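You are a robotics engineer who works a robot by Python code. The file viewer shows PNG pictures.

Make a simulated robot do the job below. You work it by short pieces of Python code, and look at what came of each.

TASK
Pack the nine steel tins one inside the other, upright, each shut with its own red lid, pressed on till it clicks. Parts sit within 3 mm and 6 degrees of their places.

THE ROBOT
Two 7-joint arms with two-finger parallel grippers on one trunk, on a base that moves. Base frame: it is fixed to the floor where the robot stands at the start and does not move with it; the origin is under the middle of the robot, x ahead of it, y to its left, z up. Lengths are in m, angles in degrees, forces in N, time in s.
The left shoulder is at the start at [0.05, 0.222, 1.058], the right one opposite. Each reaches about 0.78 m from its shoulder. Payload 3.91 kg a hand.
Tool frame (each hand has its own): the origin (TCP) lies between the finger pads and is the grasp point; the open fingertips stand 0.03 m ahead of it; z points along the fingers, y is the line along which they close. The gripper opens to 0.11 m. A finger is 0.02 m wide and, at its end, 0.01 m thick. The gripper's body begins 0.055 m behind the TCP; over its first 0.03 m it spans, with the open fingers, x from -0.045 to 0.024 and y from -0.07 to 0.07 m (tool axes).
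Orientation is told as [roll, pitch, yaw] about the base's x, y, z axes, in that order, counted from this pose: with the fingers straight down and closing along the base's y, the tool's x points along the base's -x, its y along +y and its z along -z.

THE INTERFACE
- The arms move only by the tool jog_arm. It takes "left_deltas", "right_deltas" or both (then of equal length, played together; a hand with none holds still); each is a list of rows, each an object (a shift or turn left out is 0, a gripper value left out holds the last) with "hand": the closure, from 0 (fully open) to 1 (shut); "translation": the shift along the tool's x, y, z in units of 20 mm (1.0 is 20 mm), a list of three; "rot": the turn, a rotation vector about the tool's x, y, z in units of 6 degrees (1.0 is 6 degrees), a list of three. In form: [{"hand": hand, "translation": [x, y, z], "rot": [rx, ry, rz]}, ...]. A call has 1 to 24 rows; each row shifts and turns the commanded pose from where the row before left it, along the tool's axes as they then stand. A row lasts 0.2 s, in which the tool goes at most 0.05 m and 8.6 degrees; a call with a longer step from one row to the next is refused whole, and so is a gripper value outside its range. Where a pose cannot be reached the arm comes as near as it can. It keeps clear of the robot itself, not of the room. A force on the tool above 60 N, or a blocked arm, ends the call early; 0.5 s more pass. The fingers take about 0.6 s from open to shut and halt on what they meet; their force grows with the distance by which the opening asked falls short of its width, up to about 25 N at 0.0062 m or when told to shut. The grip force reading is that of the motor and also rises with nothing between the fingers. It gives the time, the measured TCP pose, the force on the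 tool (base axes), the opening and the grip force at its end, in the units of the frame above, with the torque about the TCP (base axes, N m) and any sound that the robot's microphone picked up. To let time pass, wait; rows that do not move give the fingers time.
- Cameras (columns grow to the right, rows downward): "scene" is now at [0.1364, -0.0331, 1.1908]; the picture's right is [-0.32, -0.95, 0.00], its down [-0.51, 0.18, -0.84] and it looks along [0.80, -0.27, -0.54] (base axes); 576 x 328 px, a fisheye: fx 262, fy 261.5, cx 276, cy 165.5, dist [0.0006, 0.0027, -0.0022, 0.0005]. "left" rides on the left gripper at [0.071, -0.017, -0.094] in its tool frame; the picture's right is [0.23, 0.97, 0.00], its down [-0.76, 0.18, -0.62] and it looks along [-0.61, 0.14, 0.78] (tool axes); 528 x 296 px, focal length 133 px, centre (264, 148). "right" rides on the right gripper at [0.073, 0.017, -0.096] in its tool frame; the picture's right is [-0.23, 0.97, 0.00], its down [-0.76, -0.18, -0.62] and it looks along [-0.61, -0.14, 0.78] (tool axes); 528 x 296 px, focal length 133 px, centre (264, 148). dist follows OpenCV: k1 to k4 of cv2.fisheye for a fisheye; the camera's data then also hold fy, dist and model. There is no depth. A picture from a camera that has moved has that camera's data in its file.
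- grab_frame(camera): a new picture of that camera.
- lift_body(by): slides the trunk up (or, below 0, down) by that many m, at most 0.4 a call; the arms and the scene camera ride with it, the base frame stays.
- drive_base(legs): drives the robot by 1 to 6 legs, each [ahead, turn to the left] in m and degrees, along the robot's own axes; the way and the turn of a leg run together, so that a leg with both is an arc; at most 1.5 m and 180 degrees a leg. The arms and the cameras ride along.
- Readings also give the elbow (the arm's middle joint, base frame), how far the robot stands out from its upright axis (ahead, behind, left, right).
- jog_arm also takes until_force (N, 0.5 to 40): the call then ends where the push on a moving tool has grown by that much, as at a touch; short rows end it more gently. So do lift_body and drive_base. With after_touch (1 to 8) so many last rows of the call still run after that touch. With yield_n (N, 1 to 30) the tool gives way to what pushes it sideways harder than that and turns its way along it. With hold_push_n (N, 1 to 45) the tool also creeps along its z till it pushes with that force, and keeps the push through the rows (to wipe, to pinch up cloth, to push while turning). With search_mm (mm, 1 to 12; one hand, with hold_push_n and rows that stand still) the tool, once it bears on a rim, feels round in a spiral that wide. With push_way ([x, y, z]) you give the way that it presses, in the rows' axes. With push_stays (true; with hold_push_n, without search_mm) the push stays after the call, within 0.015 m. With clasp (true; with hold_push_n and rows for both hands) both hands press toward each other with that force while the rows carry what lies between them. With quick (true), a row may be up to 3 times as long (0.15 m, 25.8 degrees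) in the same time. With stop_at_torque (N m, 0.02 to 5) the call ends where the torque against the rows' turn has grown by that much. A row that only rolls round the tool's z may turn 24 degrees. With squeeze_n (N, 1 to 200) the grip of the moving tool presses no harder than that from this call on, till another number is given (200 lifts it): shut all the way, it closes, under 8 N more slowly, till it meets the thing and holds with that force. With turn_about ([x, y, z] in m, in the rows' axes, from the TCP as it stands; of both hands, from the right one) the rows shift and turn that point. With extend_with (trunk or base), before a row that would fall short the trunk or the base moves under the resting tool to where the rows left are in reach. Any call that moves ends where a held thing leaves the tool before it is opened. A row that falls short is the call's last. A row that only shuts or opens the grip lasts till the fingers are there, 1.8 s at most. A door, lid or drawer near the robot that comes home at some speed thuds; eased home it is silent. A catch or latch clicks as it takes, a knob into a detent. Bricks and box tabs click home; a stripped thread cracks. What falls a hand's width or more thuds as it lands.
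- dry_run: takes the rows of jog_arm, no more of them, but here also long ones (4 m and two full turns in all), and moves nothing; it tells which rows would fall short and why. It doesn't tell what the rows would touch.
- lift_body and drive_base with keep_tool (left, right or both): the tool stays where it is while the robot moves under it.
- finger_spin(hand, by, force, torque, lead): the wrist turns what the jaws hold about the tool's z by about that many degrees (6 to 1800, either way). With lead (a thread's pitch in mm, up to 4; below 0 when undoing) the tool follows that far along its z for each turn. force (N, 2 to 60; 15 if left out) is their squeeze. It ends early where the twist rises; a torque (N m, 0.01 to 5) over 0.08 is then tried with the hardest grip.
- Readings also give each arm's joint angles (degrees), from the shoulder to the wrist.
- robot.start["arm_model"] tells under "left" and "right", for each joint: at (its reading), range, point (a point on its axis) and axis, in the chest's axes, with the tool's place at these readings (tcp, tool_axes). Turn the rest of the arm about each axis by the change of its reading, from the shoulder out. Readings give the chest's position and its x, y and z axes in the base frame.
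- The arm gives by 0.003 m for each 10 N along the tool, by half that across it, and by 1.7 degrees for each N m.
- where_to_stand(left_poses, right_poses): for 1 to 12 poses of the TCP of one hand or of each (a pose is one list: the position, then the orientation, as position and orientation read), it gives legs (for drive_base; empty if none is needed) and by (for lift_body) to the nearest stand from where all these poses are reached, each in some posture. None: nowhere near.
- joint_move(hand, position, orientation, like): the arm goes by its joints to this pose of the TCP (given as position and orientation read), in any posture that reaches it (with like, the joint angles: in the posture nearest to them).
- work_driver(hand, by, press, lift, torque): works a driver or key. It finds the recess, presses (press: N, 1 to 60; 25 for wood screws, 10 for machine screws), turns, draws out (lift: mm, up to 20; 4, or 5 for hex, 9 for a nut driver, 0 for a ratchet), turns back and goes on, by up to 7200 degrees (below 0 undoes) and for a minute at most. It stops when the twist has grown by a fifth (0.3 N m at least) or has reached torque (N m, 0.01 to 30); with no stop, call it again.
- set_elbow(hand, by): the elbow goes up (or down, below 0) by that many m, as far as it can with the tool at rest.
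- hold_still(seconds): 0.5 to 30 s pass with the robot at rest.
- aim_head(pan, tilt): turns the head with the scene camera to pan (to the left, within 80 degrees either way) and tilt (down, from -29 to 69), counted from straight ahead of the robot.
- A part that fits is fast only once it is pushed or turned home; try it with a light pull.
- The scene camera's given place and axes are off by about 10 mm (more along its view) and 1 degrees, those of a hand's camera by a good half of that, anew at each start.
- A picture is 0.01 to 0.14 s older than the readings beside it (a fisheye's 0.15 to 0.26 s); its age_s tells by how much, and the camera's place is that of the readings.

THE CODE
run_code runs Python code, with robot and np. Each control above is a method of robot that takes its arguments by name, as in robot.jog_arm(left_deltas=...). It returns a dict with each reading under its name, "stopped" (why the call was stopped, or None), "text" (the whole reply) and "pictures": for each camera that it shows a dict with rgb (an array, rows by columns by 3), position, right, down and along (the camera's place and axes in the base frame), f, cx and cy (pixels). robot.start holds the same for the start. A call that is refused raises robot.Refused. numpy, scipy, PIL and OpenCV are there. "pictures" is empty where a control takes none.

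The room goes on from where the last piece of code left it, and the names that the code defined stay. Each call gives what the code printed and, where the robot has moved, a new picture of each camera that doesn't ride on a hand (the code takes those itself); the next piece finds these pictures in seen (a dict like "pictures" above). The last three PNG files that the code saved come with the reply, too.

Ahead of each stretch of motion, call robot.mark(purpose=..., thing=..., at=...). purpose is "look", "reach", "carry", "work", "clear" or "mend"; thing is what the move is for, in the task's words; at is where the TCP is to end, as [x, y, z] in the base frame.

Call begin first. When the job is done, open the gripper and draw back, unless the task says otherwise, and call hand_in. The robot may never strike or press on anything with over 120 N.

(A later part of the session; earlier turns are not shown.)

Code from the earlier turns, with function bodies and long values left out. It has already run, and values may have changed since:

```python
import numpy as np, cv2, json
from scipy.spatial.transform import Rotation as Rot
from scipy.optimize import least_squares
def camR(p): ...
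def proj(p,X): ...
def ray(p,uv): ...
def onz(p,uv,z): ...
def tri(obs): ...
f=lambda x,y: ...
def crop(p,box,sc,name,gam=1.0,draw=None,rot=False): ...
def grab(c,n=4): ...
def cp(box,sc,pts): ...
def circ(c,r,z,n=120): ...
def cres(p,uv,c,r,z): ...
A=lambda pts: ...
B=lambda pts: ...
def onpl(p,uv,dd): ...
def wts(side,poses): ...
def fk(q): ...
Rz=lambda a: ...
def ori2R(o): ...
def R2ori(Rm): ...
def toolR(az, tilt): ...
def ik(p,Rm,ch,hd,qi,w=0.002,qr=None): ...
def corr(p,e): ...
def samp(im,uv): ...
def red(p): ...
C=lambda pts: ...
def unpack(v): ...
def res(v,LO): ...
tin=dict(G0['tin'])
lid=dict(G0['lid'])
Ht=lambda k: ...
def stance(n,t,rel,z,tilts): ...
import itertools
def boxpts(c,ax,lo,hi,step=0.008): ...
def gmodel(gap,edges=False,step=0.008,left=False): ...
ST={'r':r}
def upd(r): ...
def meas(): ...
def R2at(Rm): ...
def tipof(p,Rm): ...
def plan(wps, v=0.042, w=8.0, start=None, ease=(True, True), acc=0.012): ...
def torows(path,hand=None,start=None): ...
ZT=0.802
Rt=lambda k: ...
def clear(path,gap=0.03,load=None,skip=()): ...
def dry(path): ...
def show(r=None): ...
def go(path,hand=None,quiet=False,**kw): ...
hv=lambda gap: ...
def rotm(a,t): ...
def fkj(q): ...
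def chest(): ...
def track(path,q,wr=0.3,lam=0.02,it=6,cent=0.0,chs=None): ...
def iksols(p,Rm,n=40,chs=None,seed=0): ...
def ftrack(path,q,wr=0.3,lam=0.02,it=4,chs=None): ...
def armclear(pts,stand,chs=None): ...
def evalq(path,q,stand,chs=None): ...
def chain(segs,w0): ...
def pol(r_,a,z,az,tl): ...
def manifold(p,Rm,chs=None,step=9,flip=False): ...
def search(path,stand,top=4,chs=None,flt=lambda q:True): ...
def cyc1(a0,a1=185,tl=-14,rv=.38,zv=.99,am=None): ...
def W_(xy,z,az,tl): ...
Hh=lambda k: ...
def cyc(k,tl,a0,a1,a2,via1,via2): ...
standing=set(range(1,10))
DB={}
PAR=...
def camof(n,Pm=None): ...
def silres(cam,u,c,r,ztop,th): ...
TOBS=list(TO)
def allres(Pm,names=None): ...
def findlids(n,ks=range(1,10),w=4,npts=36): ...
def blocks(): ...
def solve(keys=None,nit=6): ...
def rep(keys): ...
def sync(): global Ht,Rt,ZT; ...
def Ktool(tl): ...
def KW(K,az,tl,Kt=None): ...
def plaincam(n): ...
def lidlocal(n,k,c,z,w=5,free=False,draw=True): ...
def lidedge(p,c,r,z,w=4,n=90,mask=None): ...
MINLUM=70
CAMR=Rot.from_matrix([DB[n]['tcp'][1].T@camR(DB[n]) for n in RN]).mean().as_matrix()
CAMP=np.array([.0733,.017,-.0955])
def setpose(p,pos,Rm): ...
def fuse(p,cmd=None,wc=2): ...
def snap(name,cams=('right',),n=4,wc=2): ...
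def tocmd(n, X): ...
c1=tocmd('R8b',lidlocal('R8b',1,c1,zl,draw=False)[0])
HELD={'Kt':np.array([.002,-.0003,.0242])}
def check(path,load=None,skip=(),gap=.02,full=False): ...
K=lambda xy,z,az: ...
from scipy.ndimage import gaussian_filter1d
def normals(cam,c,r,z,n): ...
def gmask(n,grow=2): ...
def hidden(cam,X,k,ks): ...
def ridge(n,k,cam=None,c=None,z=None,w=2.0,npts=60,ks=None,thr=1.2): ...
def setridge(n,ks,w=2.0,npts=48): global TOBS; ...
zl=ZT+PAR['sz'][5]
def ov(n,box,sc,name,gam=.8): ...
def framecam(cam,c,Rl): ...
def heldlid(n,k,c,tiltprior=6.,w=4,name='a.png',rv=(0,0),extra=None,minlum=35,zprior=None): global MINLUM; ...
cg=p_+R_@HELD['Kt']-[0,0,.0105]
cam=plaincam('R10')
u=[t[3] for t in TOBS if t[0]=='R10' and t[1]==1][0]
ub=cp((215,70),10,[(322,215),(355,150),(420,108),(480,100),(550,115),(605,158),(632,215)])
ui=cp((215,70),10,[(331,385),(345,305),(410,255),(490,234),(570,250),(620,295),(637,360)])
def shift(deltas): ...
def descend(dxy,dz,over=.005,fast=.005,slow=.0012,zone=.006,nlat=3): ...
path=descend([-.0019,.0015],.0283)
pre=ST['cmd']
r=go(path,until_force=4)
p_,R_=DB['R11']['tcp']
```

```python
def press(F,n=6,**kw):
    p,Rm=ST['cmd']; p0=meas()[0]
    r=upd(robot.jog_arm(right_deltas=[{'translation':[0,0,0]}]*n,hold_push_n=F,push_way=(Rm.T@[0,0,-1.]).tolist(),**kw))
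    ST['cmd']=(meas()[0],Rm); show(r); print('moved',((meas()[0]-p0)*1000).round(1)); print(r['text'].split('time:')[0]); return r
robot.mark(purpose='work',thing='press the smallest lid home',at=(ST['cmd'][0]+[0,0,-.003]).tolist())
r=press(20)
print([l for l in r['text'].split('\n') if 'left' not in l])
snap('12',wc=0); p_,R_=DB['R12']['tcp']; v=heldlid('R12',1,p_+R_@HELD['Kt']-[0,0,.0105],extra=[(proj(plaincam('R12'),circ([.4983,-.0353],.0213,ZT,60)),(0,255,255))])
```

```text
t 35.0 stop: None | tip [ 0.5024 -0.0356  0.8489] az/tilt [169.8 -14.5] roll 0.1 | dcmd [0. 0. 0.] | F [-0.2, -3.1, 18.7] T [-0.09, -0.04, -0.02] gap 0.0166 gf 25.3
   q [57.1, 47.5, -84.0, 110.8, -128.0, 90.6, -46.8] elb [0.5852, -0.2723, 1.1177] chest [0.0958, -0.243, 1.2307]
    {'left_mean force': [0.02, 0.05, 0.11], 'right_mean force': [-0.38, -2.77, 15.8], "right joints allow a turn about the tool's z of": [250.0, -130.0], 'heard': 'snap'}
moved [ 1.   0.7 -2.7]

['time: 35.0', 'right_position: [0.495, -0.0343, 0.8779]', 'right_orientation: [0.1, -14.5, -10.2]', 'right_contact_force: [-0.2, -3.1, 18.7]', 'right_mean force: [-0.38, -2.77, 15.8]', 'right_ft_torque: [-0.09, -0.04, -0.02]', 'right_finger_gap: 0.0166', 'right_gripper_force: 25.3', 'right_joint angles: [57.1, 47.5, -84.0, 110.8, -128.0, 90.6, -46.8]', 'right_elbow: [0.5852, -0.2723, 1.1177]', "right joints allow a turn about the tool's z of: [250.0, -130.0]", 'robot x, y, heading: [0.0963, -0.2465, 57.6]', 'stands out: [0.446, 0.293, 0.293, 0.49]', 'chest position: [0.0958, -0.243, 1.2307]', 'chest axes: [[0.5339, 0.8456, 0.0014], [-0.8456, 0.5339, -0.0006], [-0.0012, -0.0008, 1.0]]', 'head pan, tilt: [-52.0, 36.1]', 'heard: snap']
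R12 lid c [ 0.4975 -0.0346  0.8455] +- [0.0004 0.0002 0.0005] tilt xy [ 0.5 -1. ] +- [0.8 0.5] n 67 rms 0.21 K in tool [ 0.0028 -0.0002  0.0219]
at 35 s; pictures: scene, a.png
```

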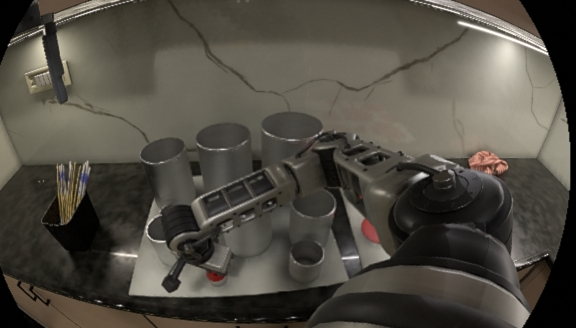

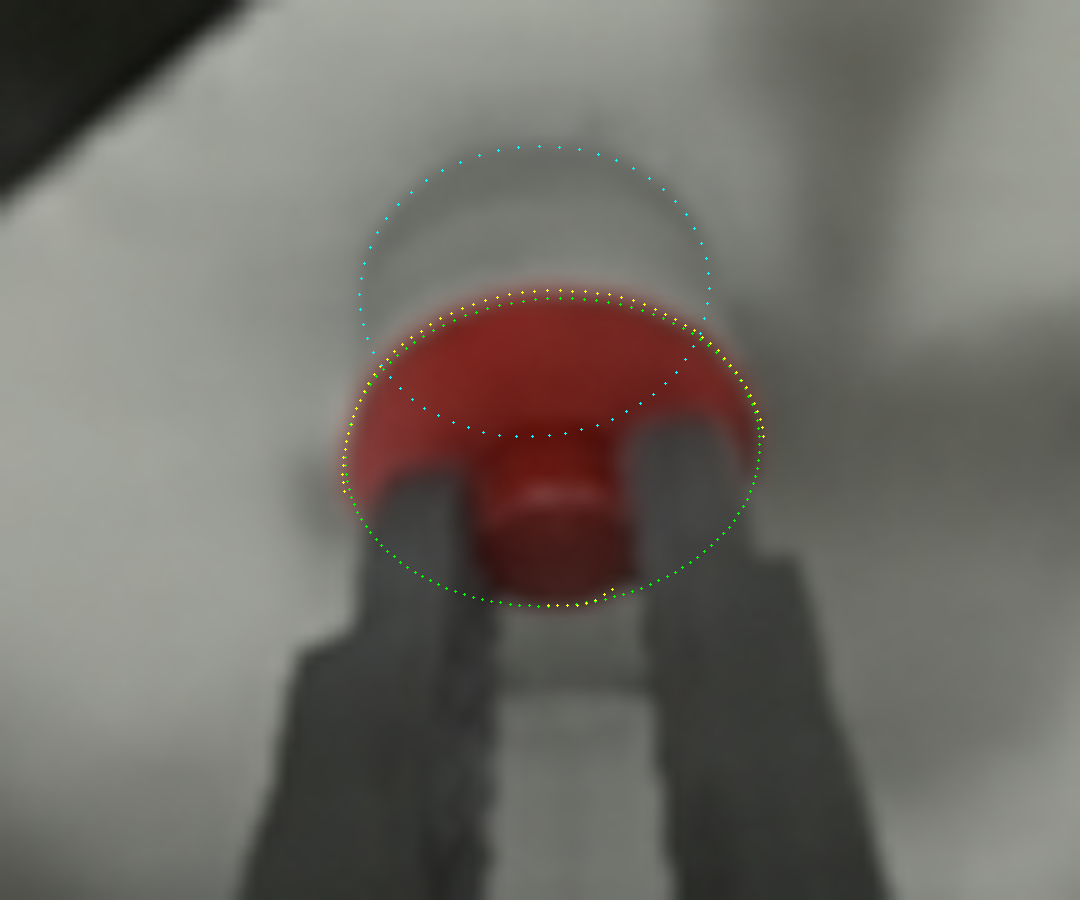

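```python
def resync(name=None):
    # take the commanded pose from the readings (tool and camera, averaged)
    p=grab('right',1); Rc=camR(p)@CAMR.T; pm,Rm=meas(); c,Cr=chest(); a,b,_,_=fkj(np.array(ST['r']['right_joint angles']))
    ST['cmd']=((pm+p['position']-Rc@CAMP+Cr@a+c)/3,Rot.from_matrix([Rm,Rc]).mean().as_matrix())
ST['cmd']=(ST['cmd'][0],toolR(170,-14))
robot.mark(purpose='work',thing='light pull on the smallest lid',at=(ST['cmd'][0]+[0,0,.025]).tolist())
r=go(shift([[0,0,z] for z in(.004,.010,.018,.025)])); resync()
snap('13',('right','scene'),wc=1); p_,R_=DB['R13']['tcp']; v=heldlid('R13',1,p_+R_@HELD['Kt']-[0,0,.0105],extra=[(proj(plaincam('R13'),circ([.4983,-.0353],.0213,ZT,60)),(0,255,255))])
crop(DB['S13'],(190,245,245,295),16,'b.png',.8);
```

```text
t 36.2 stop: None | tip [ 0.5017 -0.0362  0.8676] az/tilt [169.9 -14.2] roll -0.2 | dcmd [-0.5 -0.5 -6.2] | F [-0.4, -0.6, -0.2] T [-0.01, 0.01, 0.01] gap 0.0163 gf 24.4
   q [58.7, 48.4, -82.9, 112.9, -125.7, 92.7, -46.9] elb [0.586, -0.2777, 1.1266] chest [0.0972, -0.2418, 1.2329]
    {"right joints allow a turn about the tool's z of": [240.0, -130.0]}
R13 lid c [ 0.4984 -0.0354  0.8627] +- [0.0003 0.0002 0.0004] tilt xy [-0.1 -1.6] +- [0.8 0.4] n 65 rms 0.15 K in tool [ 0.0026 -0.0002  0.0225]
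at 36 s; pictures: scene, a.png, b.png
```

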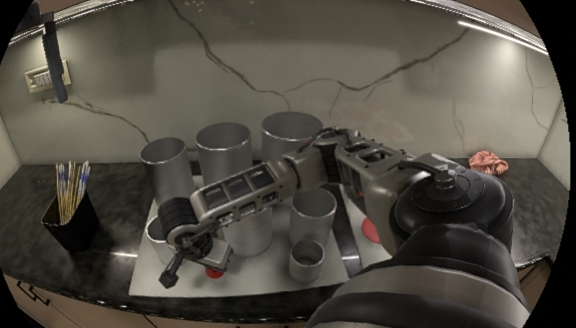

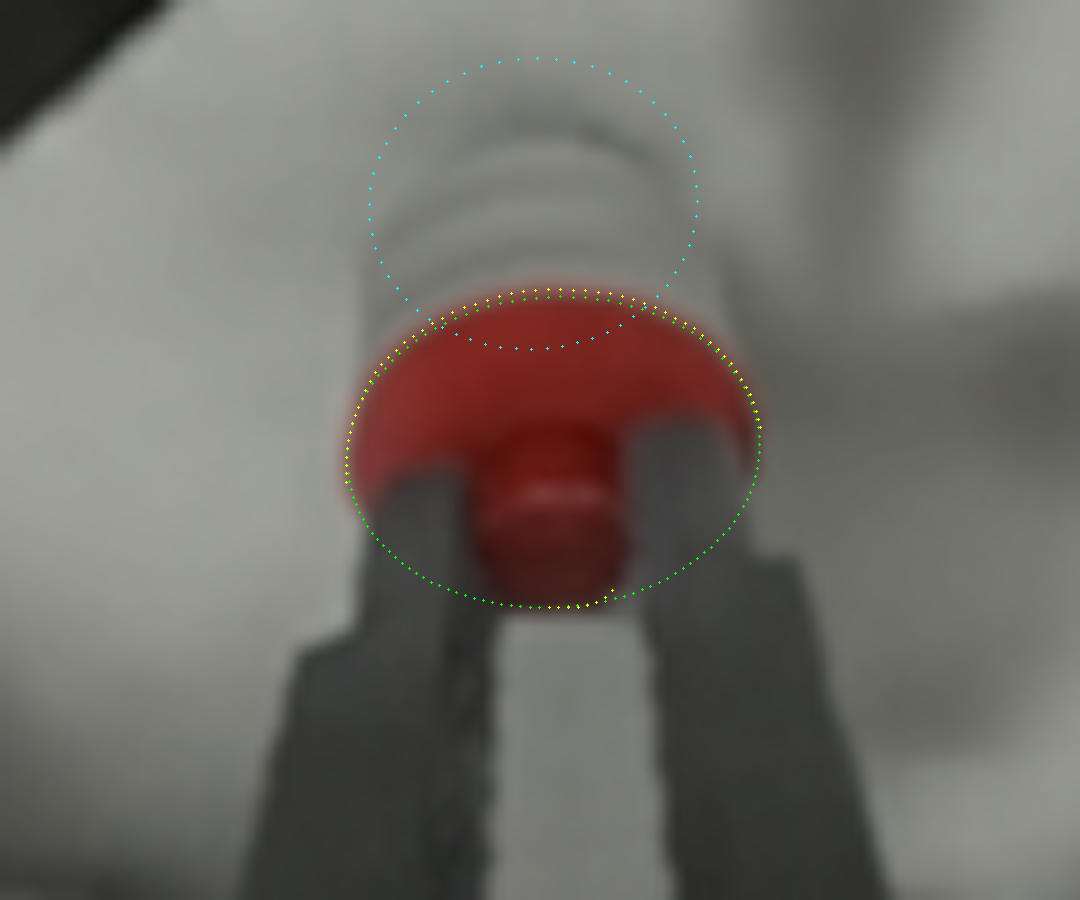

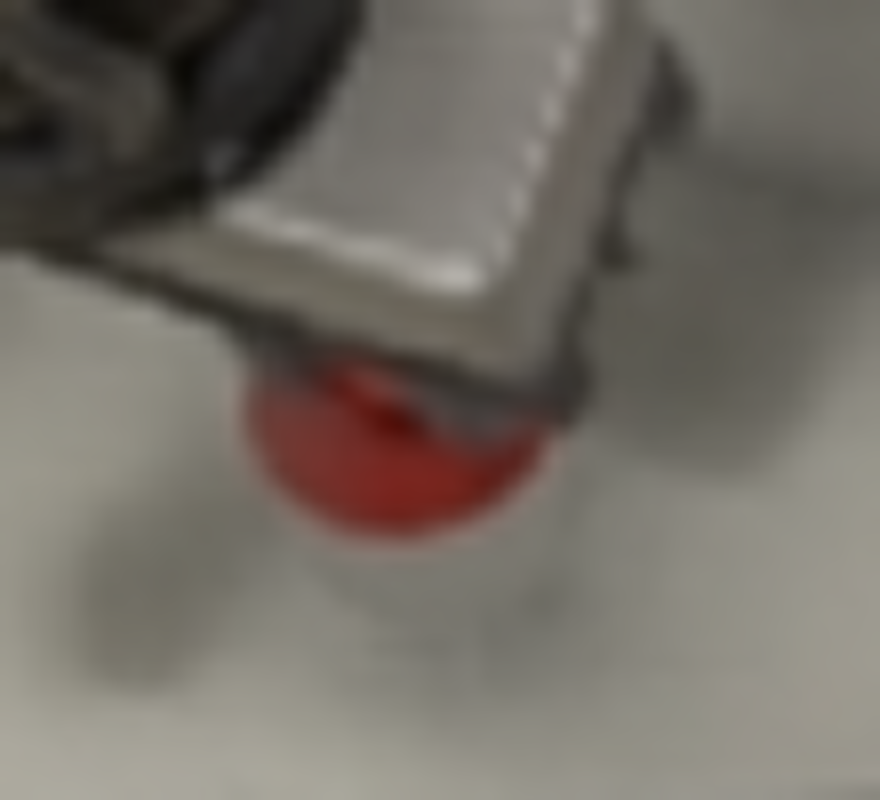

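```python
standing.discard(1)
HELD['Kt']=np.array([.0026,-.0002,.0228]); Hh=lambda k:Ht(k)-ZT
zK=Ht(2)+.012+Hh(1)+.002+.0105
wp=[K(tin[1]+[.008,.01],.95,174),K([.565,.06],.995,186),K(tin[2]+[-.02,-.012],.985,196),K(tin[2],zK+.025,198),K(tin[2],zK,198)]
path=plan(wp,v=.035,acc=.011); e=check(path,load=(Rt(1),Hh(1)+.008))
print(clear(shift([[0,0,0]])+[(path[-1][0]-[0,0,.062],path[-1][1],0)],.024,skip=(2,)))
if min(v[0] for k,v in clear(path,.02,(Rt(1),Hh(1)+.008)).items() if k!='tin2')>.018 and 'every' in dry(path):
    robot.mark(purpose='carry',thing='smallest tin into the second tin',at=path[-1][0].tolist())
    go(path); snap('14',('right','scene'))
    cam=plaincam('R14'); p_,R_=DB['R14']['tcp']
    crop(DB['R14'],(0,0,528,296),3,'b.png',1,[(proj(cam,circ(tin[k],Rt(k)-.002,Ht(k),90)),(0,255,0)) for k in (2,4)]);
    v=heldlid('R14',1,p_+R_@HELD['Kt']-[0,0,.0105],extra=[(proj(cam,circ(tin[2],Rt(2)-.002,Ht(2)-.0005,60)),(0,255,255))])
```

```text
n 13 err 0.0001 marg 14.3 (3, 6) arm 0.102 ('tin6', 0) qend [74, 27, -79, 54, -117, 79, -113] dq 11.0 | {'tin2': (0.01, 'load', 12), 'tin4': (0.027, 'load', 4), 'tin7': (0.028, 'load', 12)} | every row is in reach
{'tin4': (0.017, 'cam', 1), 'tin7': (0.027, 'body', 1)}
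t 39.2 stop: None | tip [0.6559 0.1401 0.9135] az/tilt [197.9 -14.1] roll 0.2 | dcmd [-0.9  1.  -1.1] | F [-1.1, 0.3, 0.2] T [0.0, -0.03, -0.01] gap 0.0163 gf 24.9
   q [73.9, 27.2, -79.0, 53.7, -116.5, 78.6, -112.6] elb [0.5531, -0.1585, 1.162] chest [0.0972, -0.2417, 1.2329]
    {"right joints allow a turn about the tool's z of": [300.0, -60.0]}
R14 lid c [0.6514 0.1383 0.9119] +- [0.0003 0.0001 0.0004] tilt xy [-0.6 -1. ] +- [0.8 0.4] n 64 rms 0.14 K in tool [0.0033 0.0003 0.0206]
at 39 s; pictures: scene, b.png, a.png
```

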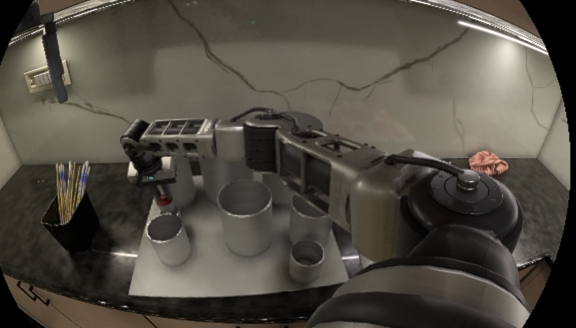

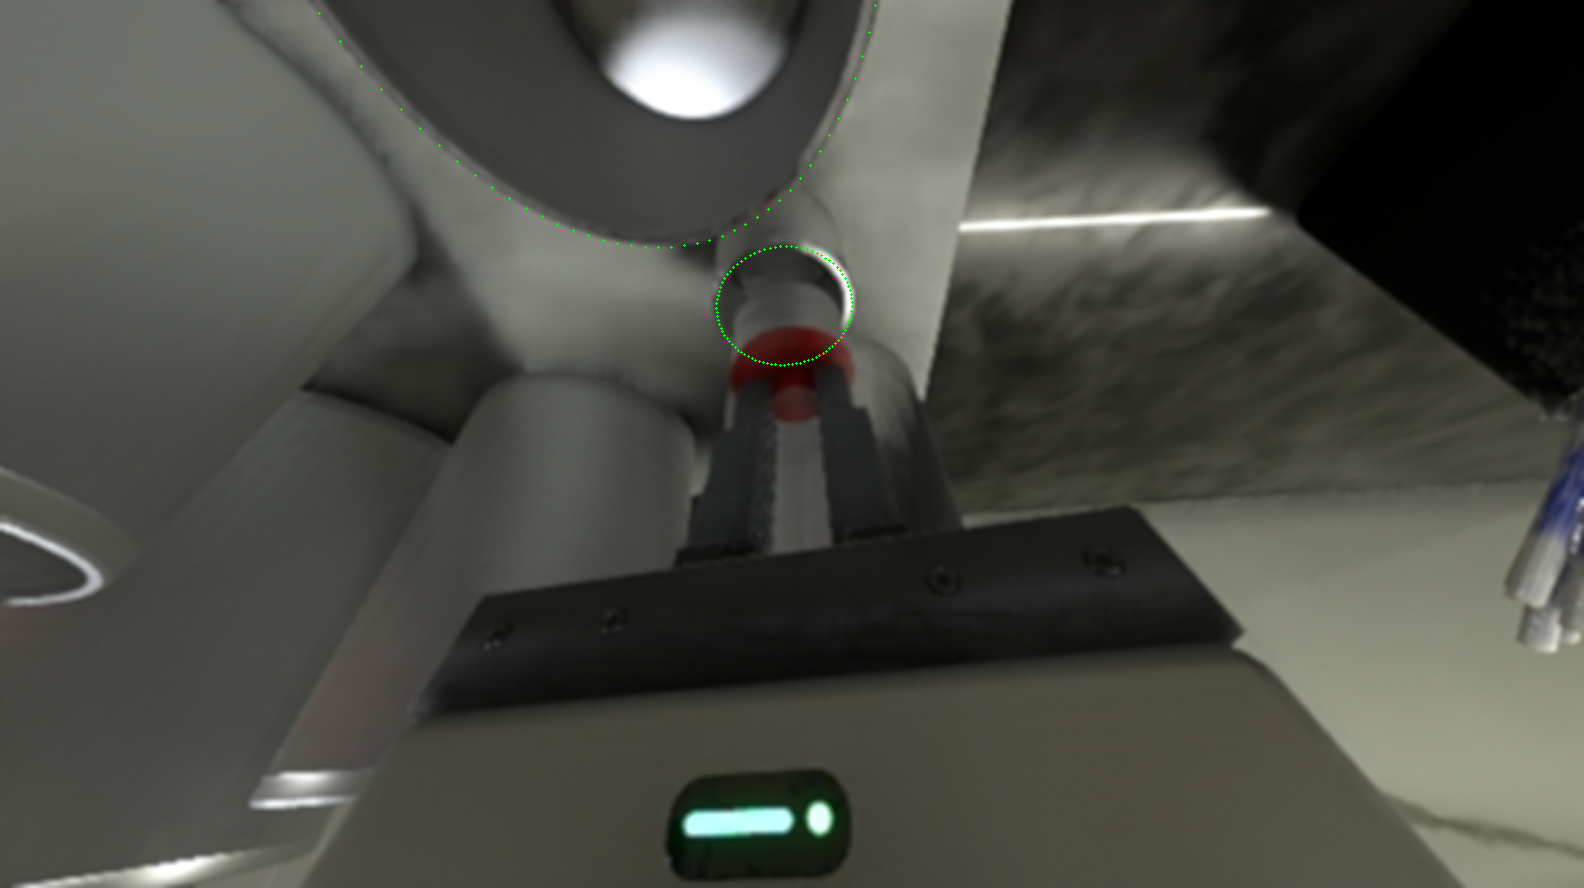

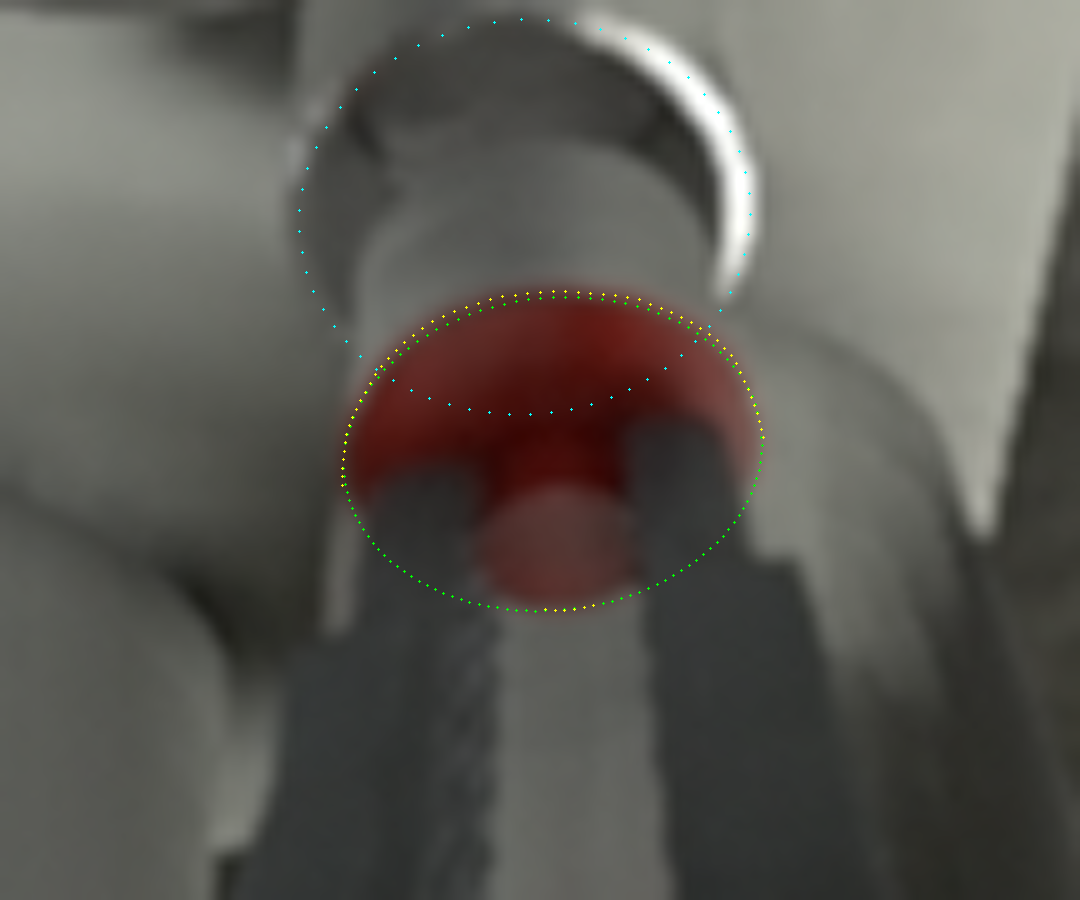

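```python
def rimlocal(n,k,c=None,z=None,w=4,free=False,ks=None,thr=1.2):
    cam=plaincam(n); c=np.array(tin[k] if c is None else c); z=Ht(k)-.0005 if z is None else z; r=Rt(k)-PAR['bead'][0]
    for w_ in(w,2.5,2):
        u=ridge(n,k,cam,c,z,w=w_,npts=120,ks=ks,thr=thr)
        s_=least_squares(lambda v:cres(cam,u,v[:2],r,v[2] if free else z),np.r_[c,z] if free else c,loss='soft_l1',f_scale=.4,x_scale=.01); c=s_.x[:2]
        if free: z=s_.x[2]
    sdv=np.sqrt(np.diag(np.linalg.inv(s_.jac.T@s_.jac)))*max(np.std(s_.fun),.3)*2
    print(n,'rim',k,np.r_[c,z],'+-',sdv.round(4),'n',len(u),'rms %.2f'%np.std(s_.fun)); return np.r_[c,z],[(proj(cam,circ(c,r,z,90)),(0,255,255)),(u,(255,0,255))]
def heldguess(n):
    p_,R_=DB[n]['tcp']; return p_+R_@HELD['Kt']-[0,0,.0105]
HELD['Kt']=np.array([.0025,-.0001,.0232])
ct,ex=rimlocal('R14',2); rimlocal('R14',4); print(tin[2],tin[4])
v=heldlid('R14',1,heldguess('R14'),zprior=.0001,extra=ex); print(heldguess('R14'))
cam=plaincam('R14'); U=np.array([[243,89],[246,85.5],[253,83],[262,82],[270,84]])
```

```text
R14 rim 2 [0.652  0.1358 0.8683] +- [0.0003 0.0003] n 46 rms 0.45
R14 rim 4 [0.5592 0.0968 0.9191] +- [0.0003 0.0002] n 7 rms 0.27
[0.6528 0.1376] [0.5574 0.0975]
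R14 lid c [0.653  0.1386 0.9099] +- [0.0003 0.0001 0.0004] tilt xy [-0.2 -2.1] +- [1.  0.5] n 65 rms 0.23 K in tool [0.0025 0.     0.0229]
[0.6527 0.1385 0.9096]
at 39 s; pictures: a.png
```

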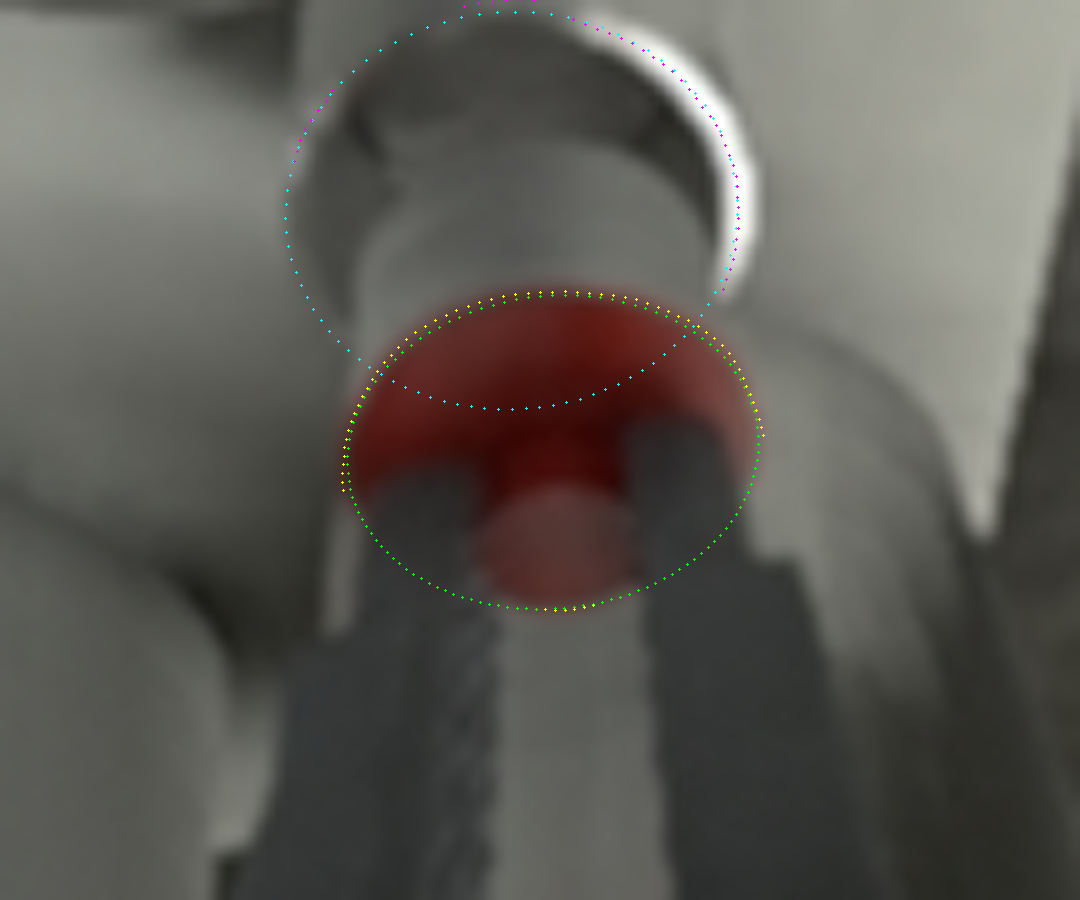

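```python
d_=np.array([-.001,-.0023])
path=shift([np.r_[d_*min(1,(i+1)/2),-z] for i,z in enumerate([.003,.007,.012,.017,.022,.027,.032,.037,.0407])])
robot.mark(purpose='carry',thing='smallest tin into the second tin',at=(ST['cmd'][0]+[*d_,-.063]).tolist())
r=go(path,until_force=3.5); snap('15')
ct,ex=rimlocal('R15',2); rimlocal('R15',2,free=True)
v=heldlid('R15',1,heldguess('R15'),zprior=.0001,extra=ex); print(heldguess('R15'))
```

```text
t 41.5 stop: None | tip [0.6568 0.1358 0.8736] az/tilt [197.9 -14. ] roll 0.2 | dcmd [ 1.  -1.  -0.3] | F [-0.2, -0.5, 0.3] T [0.0, -0.02, 0.02] gap 0.0163 gf 24.7
   q [70.4, 25.9, -80.1, 50.3, -117.4, 73.7, -113.1] elb [0.5472, -0.1567, 1.1421] chest [0.0973, -0.2418, 1.2329]
    {"right joints allow a turn about the tool's z of": [300.0, -60.0]}
R15 rim 2 [0.6523 0.1368 0.8683] +- [0.0004 0.0002] n 28 rms 0.35
R15 rim 2 [0.6546 0.138  0.8655] +- [0.0008 0.0004 0.0009] n 28 rms 0.06
R15 lid c [0.6509 0.135  0.8717] +- [0.0003 0.0001 0.0004] tilt xy [ 0.7 -0.2] +- [0.8 0.4] n 69 rms 0.20 K in tool [0.0034 0.0002 0.02  ]
[0.6524 0.1351 0.8688]
at 42 s; pictures: scene, a.png
```

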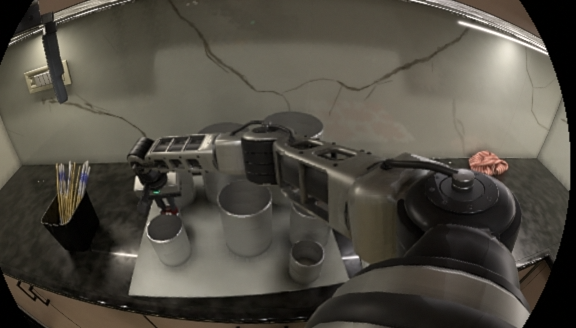

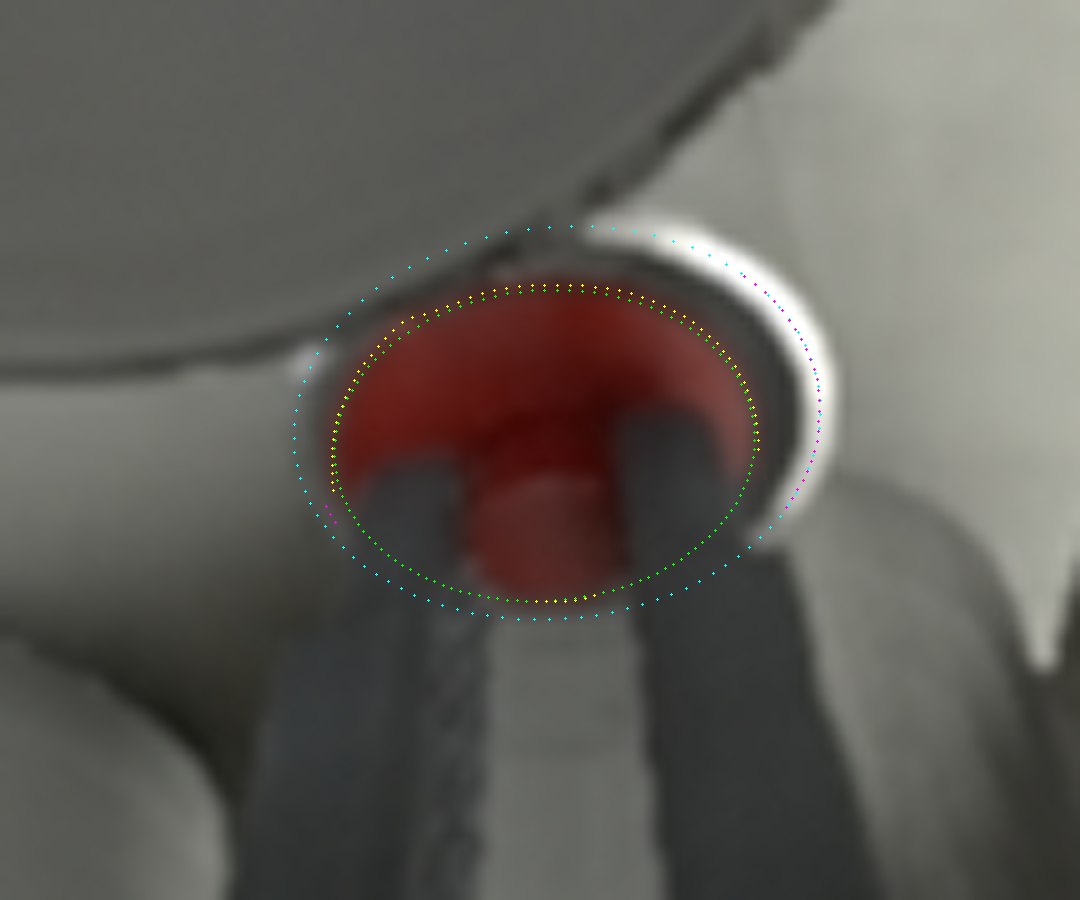

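```python
pre=ST['cmd']
path=descend([0,.0011],.0216,over=.006,slow=.0012,zone=.004,nlat=2)
r=go(path,until_force=3); print('down',meas()[0]-pre[0],[round((p_[0]-pre[0])[2]*1000,1) for p_ in path])
snap('16',('right','scene'),wc=0)
ct,ex=rimlocal('R16',2)
v=heldlid('R16',1,heldguess('R16'),zprior=.0001,extra=ex); print(heldguess('R16'))
```

```text
t 43.8 stop: stopped in row 9 (right hand): the force on the tool changed by as much as was asked; the commanded pose now lies on the row's line, as far along as the tool got | tip [0.6559 0.1379 0.8534] az/tilt [197.9 -14.1] roll 0.2 | dcmd [0. 0. 0.] | F [-0.3, -0.1, 0.3] T [0.02, -0.03, 0.01] gap 0.0163 gf 24.9
   q [68.9, 24.1, -80.5, 46.8, -117.7, 71.2, -114.0] elb [0.5414, -0.1538, 1.1347] chest [0.0971, -0.2418, 1.2329]
    {"right joints allow a turn about the tool's z of": [300.0, -60.0], 'stopped in row 9 (right hand)': "the force on the tool changed by as much as was asked; the commanded pose now lies on the row's line, as far along as the tool got"}
down [ 0.0001  0.0011 -0.0205] [np.float64(-5.0), np.float64(-10.0), np.float64(-15.0), np.float64(-17.6), np.float64(-18.8), np.float64(-20.0), np.float64(-21.2), np.float64(-22.4), np.float64(-23.6), np.float64(-24.8), np.float64(-26.0), np.float64(-27.2), np.float64(-28.4)]
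Traceback (most recent call last):
  File "code44", line 6, in <module>
    ct,ex=rimlocal('R16',2)
          ~~~~~~~~^^^^^^^^^
  File "code42", line 8, in rimlocal
    sdv=np.sqrt(np.diag(np.linalg.inv(s_.jac.T@s_.jac)))*max(np.std(s_.fun),.3)*2
                        ~~~~~~~~~~~~~^^^^^^^^^^^^^^^^^
numpy.linalg.LinAlgError: Singular matrix
at 44 s; pictures: scene
```

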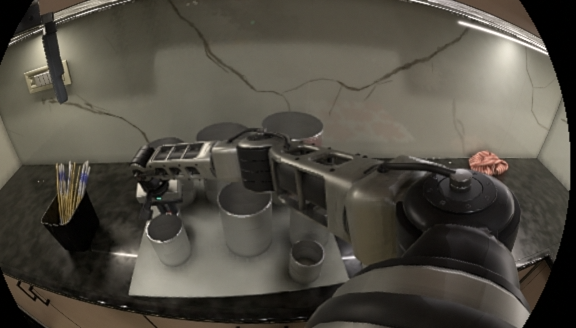

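```python
def release(gap,up,az=None):
    zs=[z for z in(.004,.011,.020,.030,.042,.056,.070,.082) if z<up-.004]+[up]
    path=shift([[0,0,z] for z in zs]); rows=[{'hand':hv(gap)}]+torows(path)
    r=upd(robot.jog_arm(right_deltas=rows)); ST['cmd']=path[-1][:2]; show(); return r
ST['cmd']=(np.r_[pre[0][:2]+[0,.0011],meas()[0][2]],pre[1])
robot.mark(purpose='clear',thing='smallest tin, set in the second',at=(ST['cmd'][0]+[0,0,.075]).tolist())
r=release(.024,.075)
snap('17',('right','scene'))
cam=plaincam('R17')
crop(DB['R17'],(220,55,310,135),12,'a.png',.7,[(proj(cam,circ([.6522,.1363],Rt(2)-.002,Ht(2)-.0005,60)),(0,255,255)),(proj(cam,circ([.6522,.1363],.0223,.8475,60)),(0,255,0))]);
```

```text
t 46.0 stop: None | tip [0.656  0.1392 0.9272] az/tilt [197.9 -14. ] roll 0.2 | dcmd [ 0.2  1.3 -1.2] | F [-0.3, -0.7, -0.4] T [-0.01, 0.01, 0.03] gap 0.0234 gf 0.1
   q [75.4, 28.1, -79.4, 55.1, -115.6, 80.0, -112.3] elb [0.5563, -0.1613, 1.1684] chest [0.0972, -0.2418, 1.2329]
    {"right joints allow a turn about the tool's z of": [300.0, -60.0]}
at 46 s; pictures: scene, a.png
```

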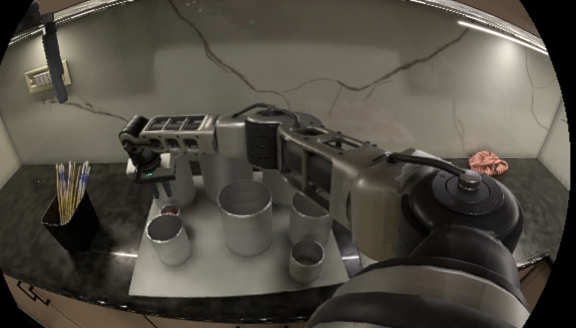

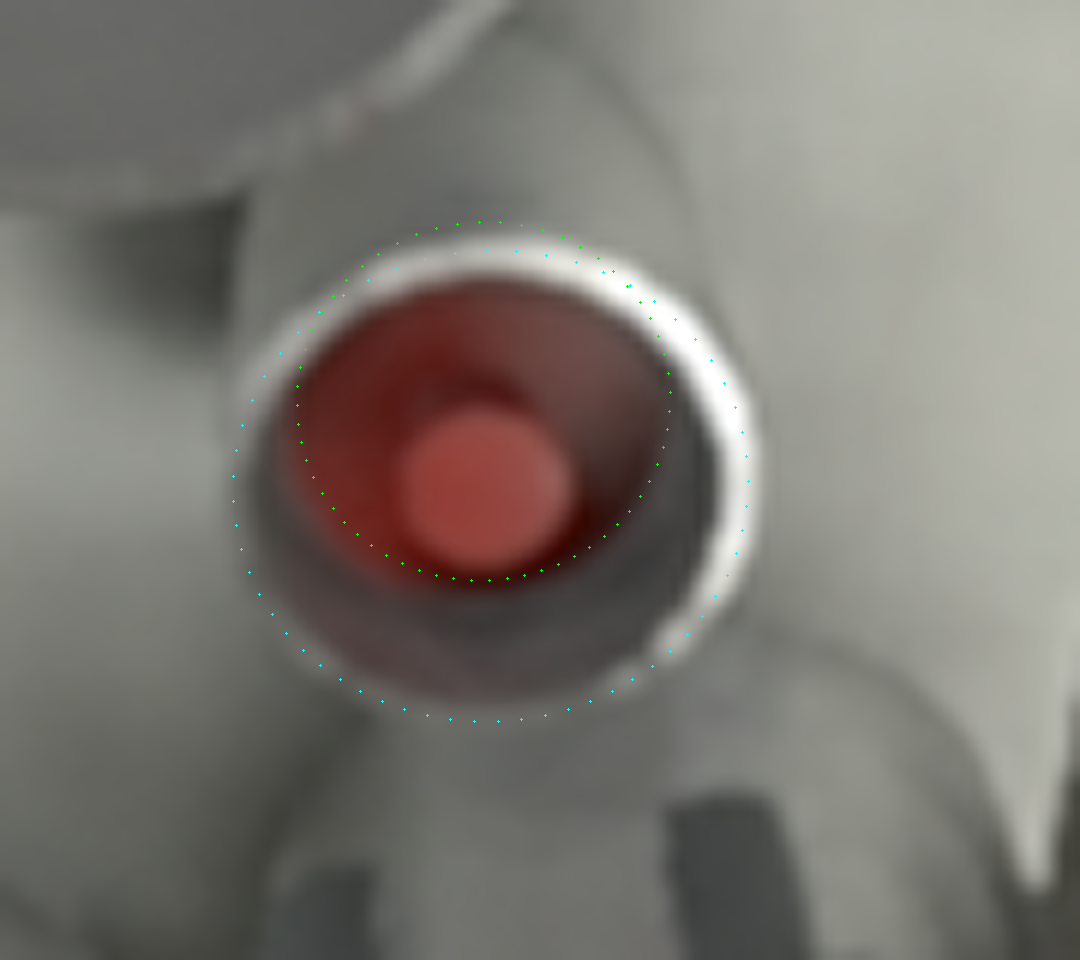

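```python
def lin(a): return (np.clip(a,0,255)/255)**2.2
def lidedge(p,c,r,z,w=4,n=90,mask=None):
    X,U,N,ok=normals(p,c,r,z,n)
    s=np.arange(-w-2.5,w+2.51,.25); G=U[:,None]+N[:,None]*s[None,:,None]
    a=p['rgb'].astype(np.float32); rd=samp(red(p),G); lum=samp(a.mean(2),G); H,Wd=a.shape[:2]; out=[]; m_=10
    al=lin(a); rl=samp(al[...,0]-(al[...,1]+al[...,2])/2,G) if LINEAR else rd
    for i in np.where(ok)[0]:
        g=-np.gradient(cv2.GaussianBlur(rd[i][None],(0,0),2)[0]); j=m_+np.argmax(g[m_:-m_])
        hi,lo=rd[i,j-m_],rd[i,j+m_]
        if hi<22 or lo>0.35*hi or lum[i,j+m_]<MINLUM: continue
        m=(rl[i,j-m_]+rl[i,j+m_])/2; k=j-m_+np.argmax(rl[i,j-m_:j+m_+1]<m)
        ss=s[k-1]+.25*(rl[i,k-1]-m)/(rl[i,k-1]-rl[i,k]+1e-9)
        uv=U[i]+N[i]*ss
        if mask is not None and mask[int(np.clip(uv[1],0,H-1)),int(np.clip(uv[0],0,Wd-1))]: continue
        out.append(uv)
    return np.array(out).reshape(-1,2)
for LINEAR in(False,True):
    print(LINEAR)
    for n in('R9','R10','R12','R13','R14','R15'): heldlid(n,1,heldguess(n),tiltprior=.5,name=None)
standing.add(2)
ct,ex=rimlocal('R17',2,c=[.6522,.1363],ks=())
cam=plaincam('R17'); uk=cp((220,55),12,[(399,488),(425,428),(486,405),(548,428),(573,488),(548,548),(486,572),(425,548)])
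print(least_squares(lambda v:cres(cam,uk,v[:2],v[2],.8595),[.652,.136,.009]).x)
heldlid('R17',1,[.652,.136,.8475],tiltprior=.1,zprior=1e-5,name=None)
tl=-20
def KK(xy,z,az,tl_=None,Kt=None): return KW((xy[0],xy[1],z),az,tl if tl_ is None else tl_,Kt)
wp=[(*(tin[2]+[-.015,-.01]),1.0,196,-15),(.62,-.10,1.03,180,-18),(.70,-.38,1.0,155,-20),KK(lid[2]+[-.02,.02],.90,141),KK(lid[2],zl+.0105+.035,140)]
path=plan(wp,v=.046,w=8.4,acc=.015); e=check(path,gap=.032)
for a2 in(105,120):
    p2=chain([[KK(lid[2],zl+.0105,140)],[KK(lid[2]+[-.01,.01],.89,141),(.70,-.38,1.0,155,tl),(.62,-.10,1.025,182,tl),KK(tin[2]+[-.01,-.01],1.0,198),KK(tin[2],.92,200),KK(tin[2],Ht(2)+.012,200)],
       [KK(tin[2]+[-.01,-.005],.99,195),(.56,.06,1.02,170,tl),(.53,-.10,1.02,135,tl),KK(tin[3],.975,a2),KK(tin[3],Ht(2)+.014,a2)],[KK(tin[3],.96,a2)]],wp[-1]); e2=evalq(p2,e['q1'],standing); print('   then',e2['err'],e2['marg'],e2['mj'],e2['ac'],e2['q1'],e2['dq'],clear(p2,.024,skip=(2,3)))
```

```text
False
R9 lid c [ 0.5552 -0.6476  0.8209] +- [0.0003 0.0002 0.0004] tilt xy [-0.1  0.1] +- [0.4 0.4] n 66 rms 0.12 K in tool [ 0.0023 -0.0002  0.0229]
R10 lid c [ 0.4994 -0.0367  0.8735] +- [0.0003 0.0001 0.0004] tilt xy [-0.6 -0.1] +- [0.7 0.3] n 58 rms 0.23 K in tool [0.0025 0.0001 0.0233]
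R12 lid c [ 0.4973 -0.0346  0.8458] +- [0.0003 0.0001 0.0004] tilt xy [ 0.1 -0.6] +- [0.4 0.4] n 68 rms 0.21 K in tool [ 0.0029 -0.0001  0.0217]
R13 lid c [ 0.4982 -0.0354  0.863 ] +- [0.0003 0.0001 0.0004] tilt xy [-0.1 -1.2] +- [0.4 0.4] n 66 rms 0.16 K in tool [ 0.0027 -0.0001  0.0223]
R14 lid c [0.6511 0.1383 0.9121] +- [0.0003 0.0001 0.0004] tilt xy [-0.2 -0.5] +- [0.4 0.4] n 69 rms 0.16 K in tool [0.0034 0.0002 0.0203]
R15 lid c [0.6497 0.1348 0.8732] +- [0.0003 0.0001 0.0003] tilt xy [0.3 0.4] +- [0.4 0.3] n 72 rms 0.16 K in tool [0.004  0.0004 0.0184]
True
R9 lid c [ 0.559  -0.6454  0.8271] +- [0.0002 0.0002 0.0003] tilt xy [0.9 1.1] +- [0.5 0.4] n 71 rms 0.18 K in tool [0.005  0.0008 0.0159]
R10 lid c [ 0.4956 -0.0357  0.879 ] +- [0.0003 0.0001 0.0004] tilt xy [-0.7  0.1] +- [0.7 0.3] n 59 rms 0.23 K in tool [0.0049 0.0004 0.017 ]
R12 lid c [ 0.495  -0.0339  0.8486] +- [0.0003 0.0001 0.0004] tilt xy [-0.5 -2.8] +- [0.6 0.4] n 71 rms 0.22 K in tool [0.0049 0.0002 0.0182]
R13 lid c [ 0.4951 -0.0346  0.8667] +- [0.0003 0.0001 0.0004] tilt xy [-2.2 -1.8] +- [0.7 0.5] n 70 rms 0.21 K in tool [0.005  0.0005 0.0178]
R14 lid c [0.6484 0.1378 0.9151] +- [0.0003 0.0001 0.0004] tilt xy [-0.2 -0.8] +- [0.4 0.4] n 70 rms 0.18 K in tool [0.0055 0.0006 0.0168]
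R15 lid c [0.65   0.1346 0.8731] +- [0.0003 0.0001 0.0003] tilt xy [0.1 0.2] +- [0.4 0.3] n 69 rms 0.20 K in tool [0.0038 0.0001 0.0184]
R17 rim 2 [0.6527 0.1357 0.8683] +- [0.0001 0.0002] n 88 rms 0.22
[0.6546 0.1362 0.0104]
R17 lid c [0.6569 0.1357 0.8475] +- [0.0002 0.0001 0.    ] tilt xy [-0.   0.4] +- [0.1 0.8] n 71 rms 1.43 K in tool [ 0.0171 -0.0032  0.098 ]
n 22 err 0.0001 marg 12.7 (10, 4) arm 0.142 ('tin6', 0) qend [80, 99, -128, 54, -76, 41, -126] dq 13.0 | {} | every row is in reach
   then 0.0004 0.0 (34, 6) (np.float64(0.089), 'tin6', 42) [65, 86, -81, 133, -102, 99, 0] 30.0 {'tin4': (0.028, 'cam', 25), 'tin5': (0.021, 'body', 42), 'tin6': (0.015, 'cam', 42), 'table': (0.008, 'fin2', 1)}
   then 0.0004 0.0 (34, 6) (np.float64(0.093), 'tin6', 25) [65, 87, -83, 137, -107, 99, -11] 30.0 {'tin4': (0.028, 'cam', 25), 'tin5': (0.027, 'body', 42), 'tin6': (0.025, 'body', 42), 'table': (0.008, 'fin2', 1)}
at 46 s; pictures: scene
```

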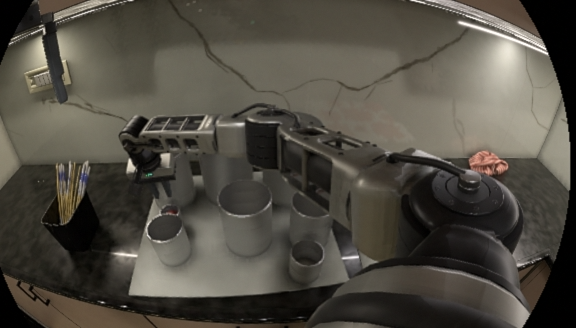

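```python
LINEAR=False
tin[2]=np.array([.6527,.1358]); PAR['t2']=tin[2].copy()
robot.mark(purpose='reach',thing='knob of the second red lid',at=path[-1][0].tolist())
go(path,hand=[hv(.024)]*3+[hv(.034)]*(len(path)-3)); snap('18')
c2=lidlocal('R18',2,lid[2],zl); print(c2,lid[2],lidlocal('R18',2,c2[0],zl,free=True,draw=False))
cam=plaincam('R18')
crop(DB['R18'],(0,0,528,296),3,'b.png',1,[(proj(cam,circ(lid[k],Rt(k)-.0005,zl,60)),(0,255,0)) for k in (2,7,8,9)]);
```

```text
t 50.8 stop: None | tip [ 0.844  -0.5646  0.856 ] az/tilt [140.1 -19.6] roll 0.3 | dcmd [ 0.8  1.1 -4.1] | F [0.1, -0.2, -0.4] T [0.0, -0.01, 0.01] gap 0.0334 gf 0.1
   q [77.1, 98.1, -127.3, 53.0, -72.0, 39.6, -127.4] elb [0.5468, -0.5001, 1.2241] chest [0.0982, -0.2417, 1.2304]
    {"right joints allow a turn about the tool's z of": [300.0, -40.0]}
(array([ 0.8406, -0.565 ,  0.8193]), 82, 0.15) [ 0.8413 -0.5644] (array([ 0.839 , -0.5632,  0.8226]), 82, 0.11)
at 51 s; pictures: scene, a.png, b.png
```

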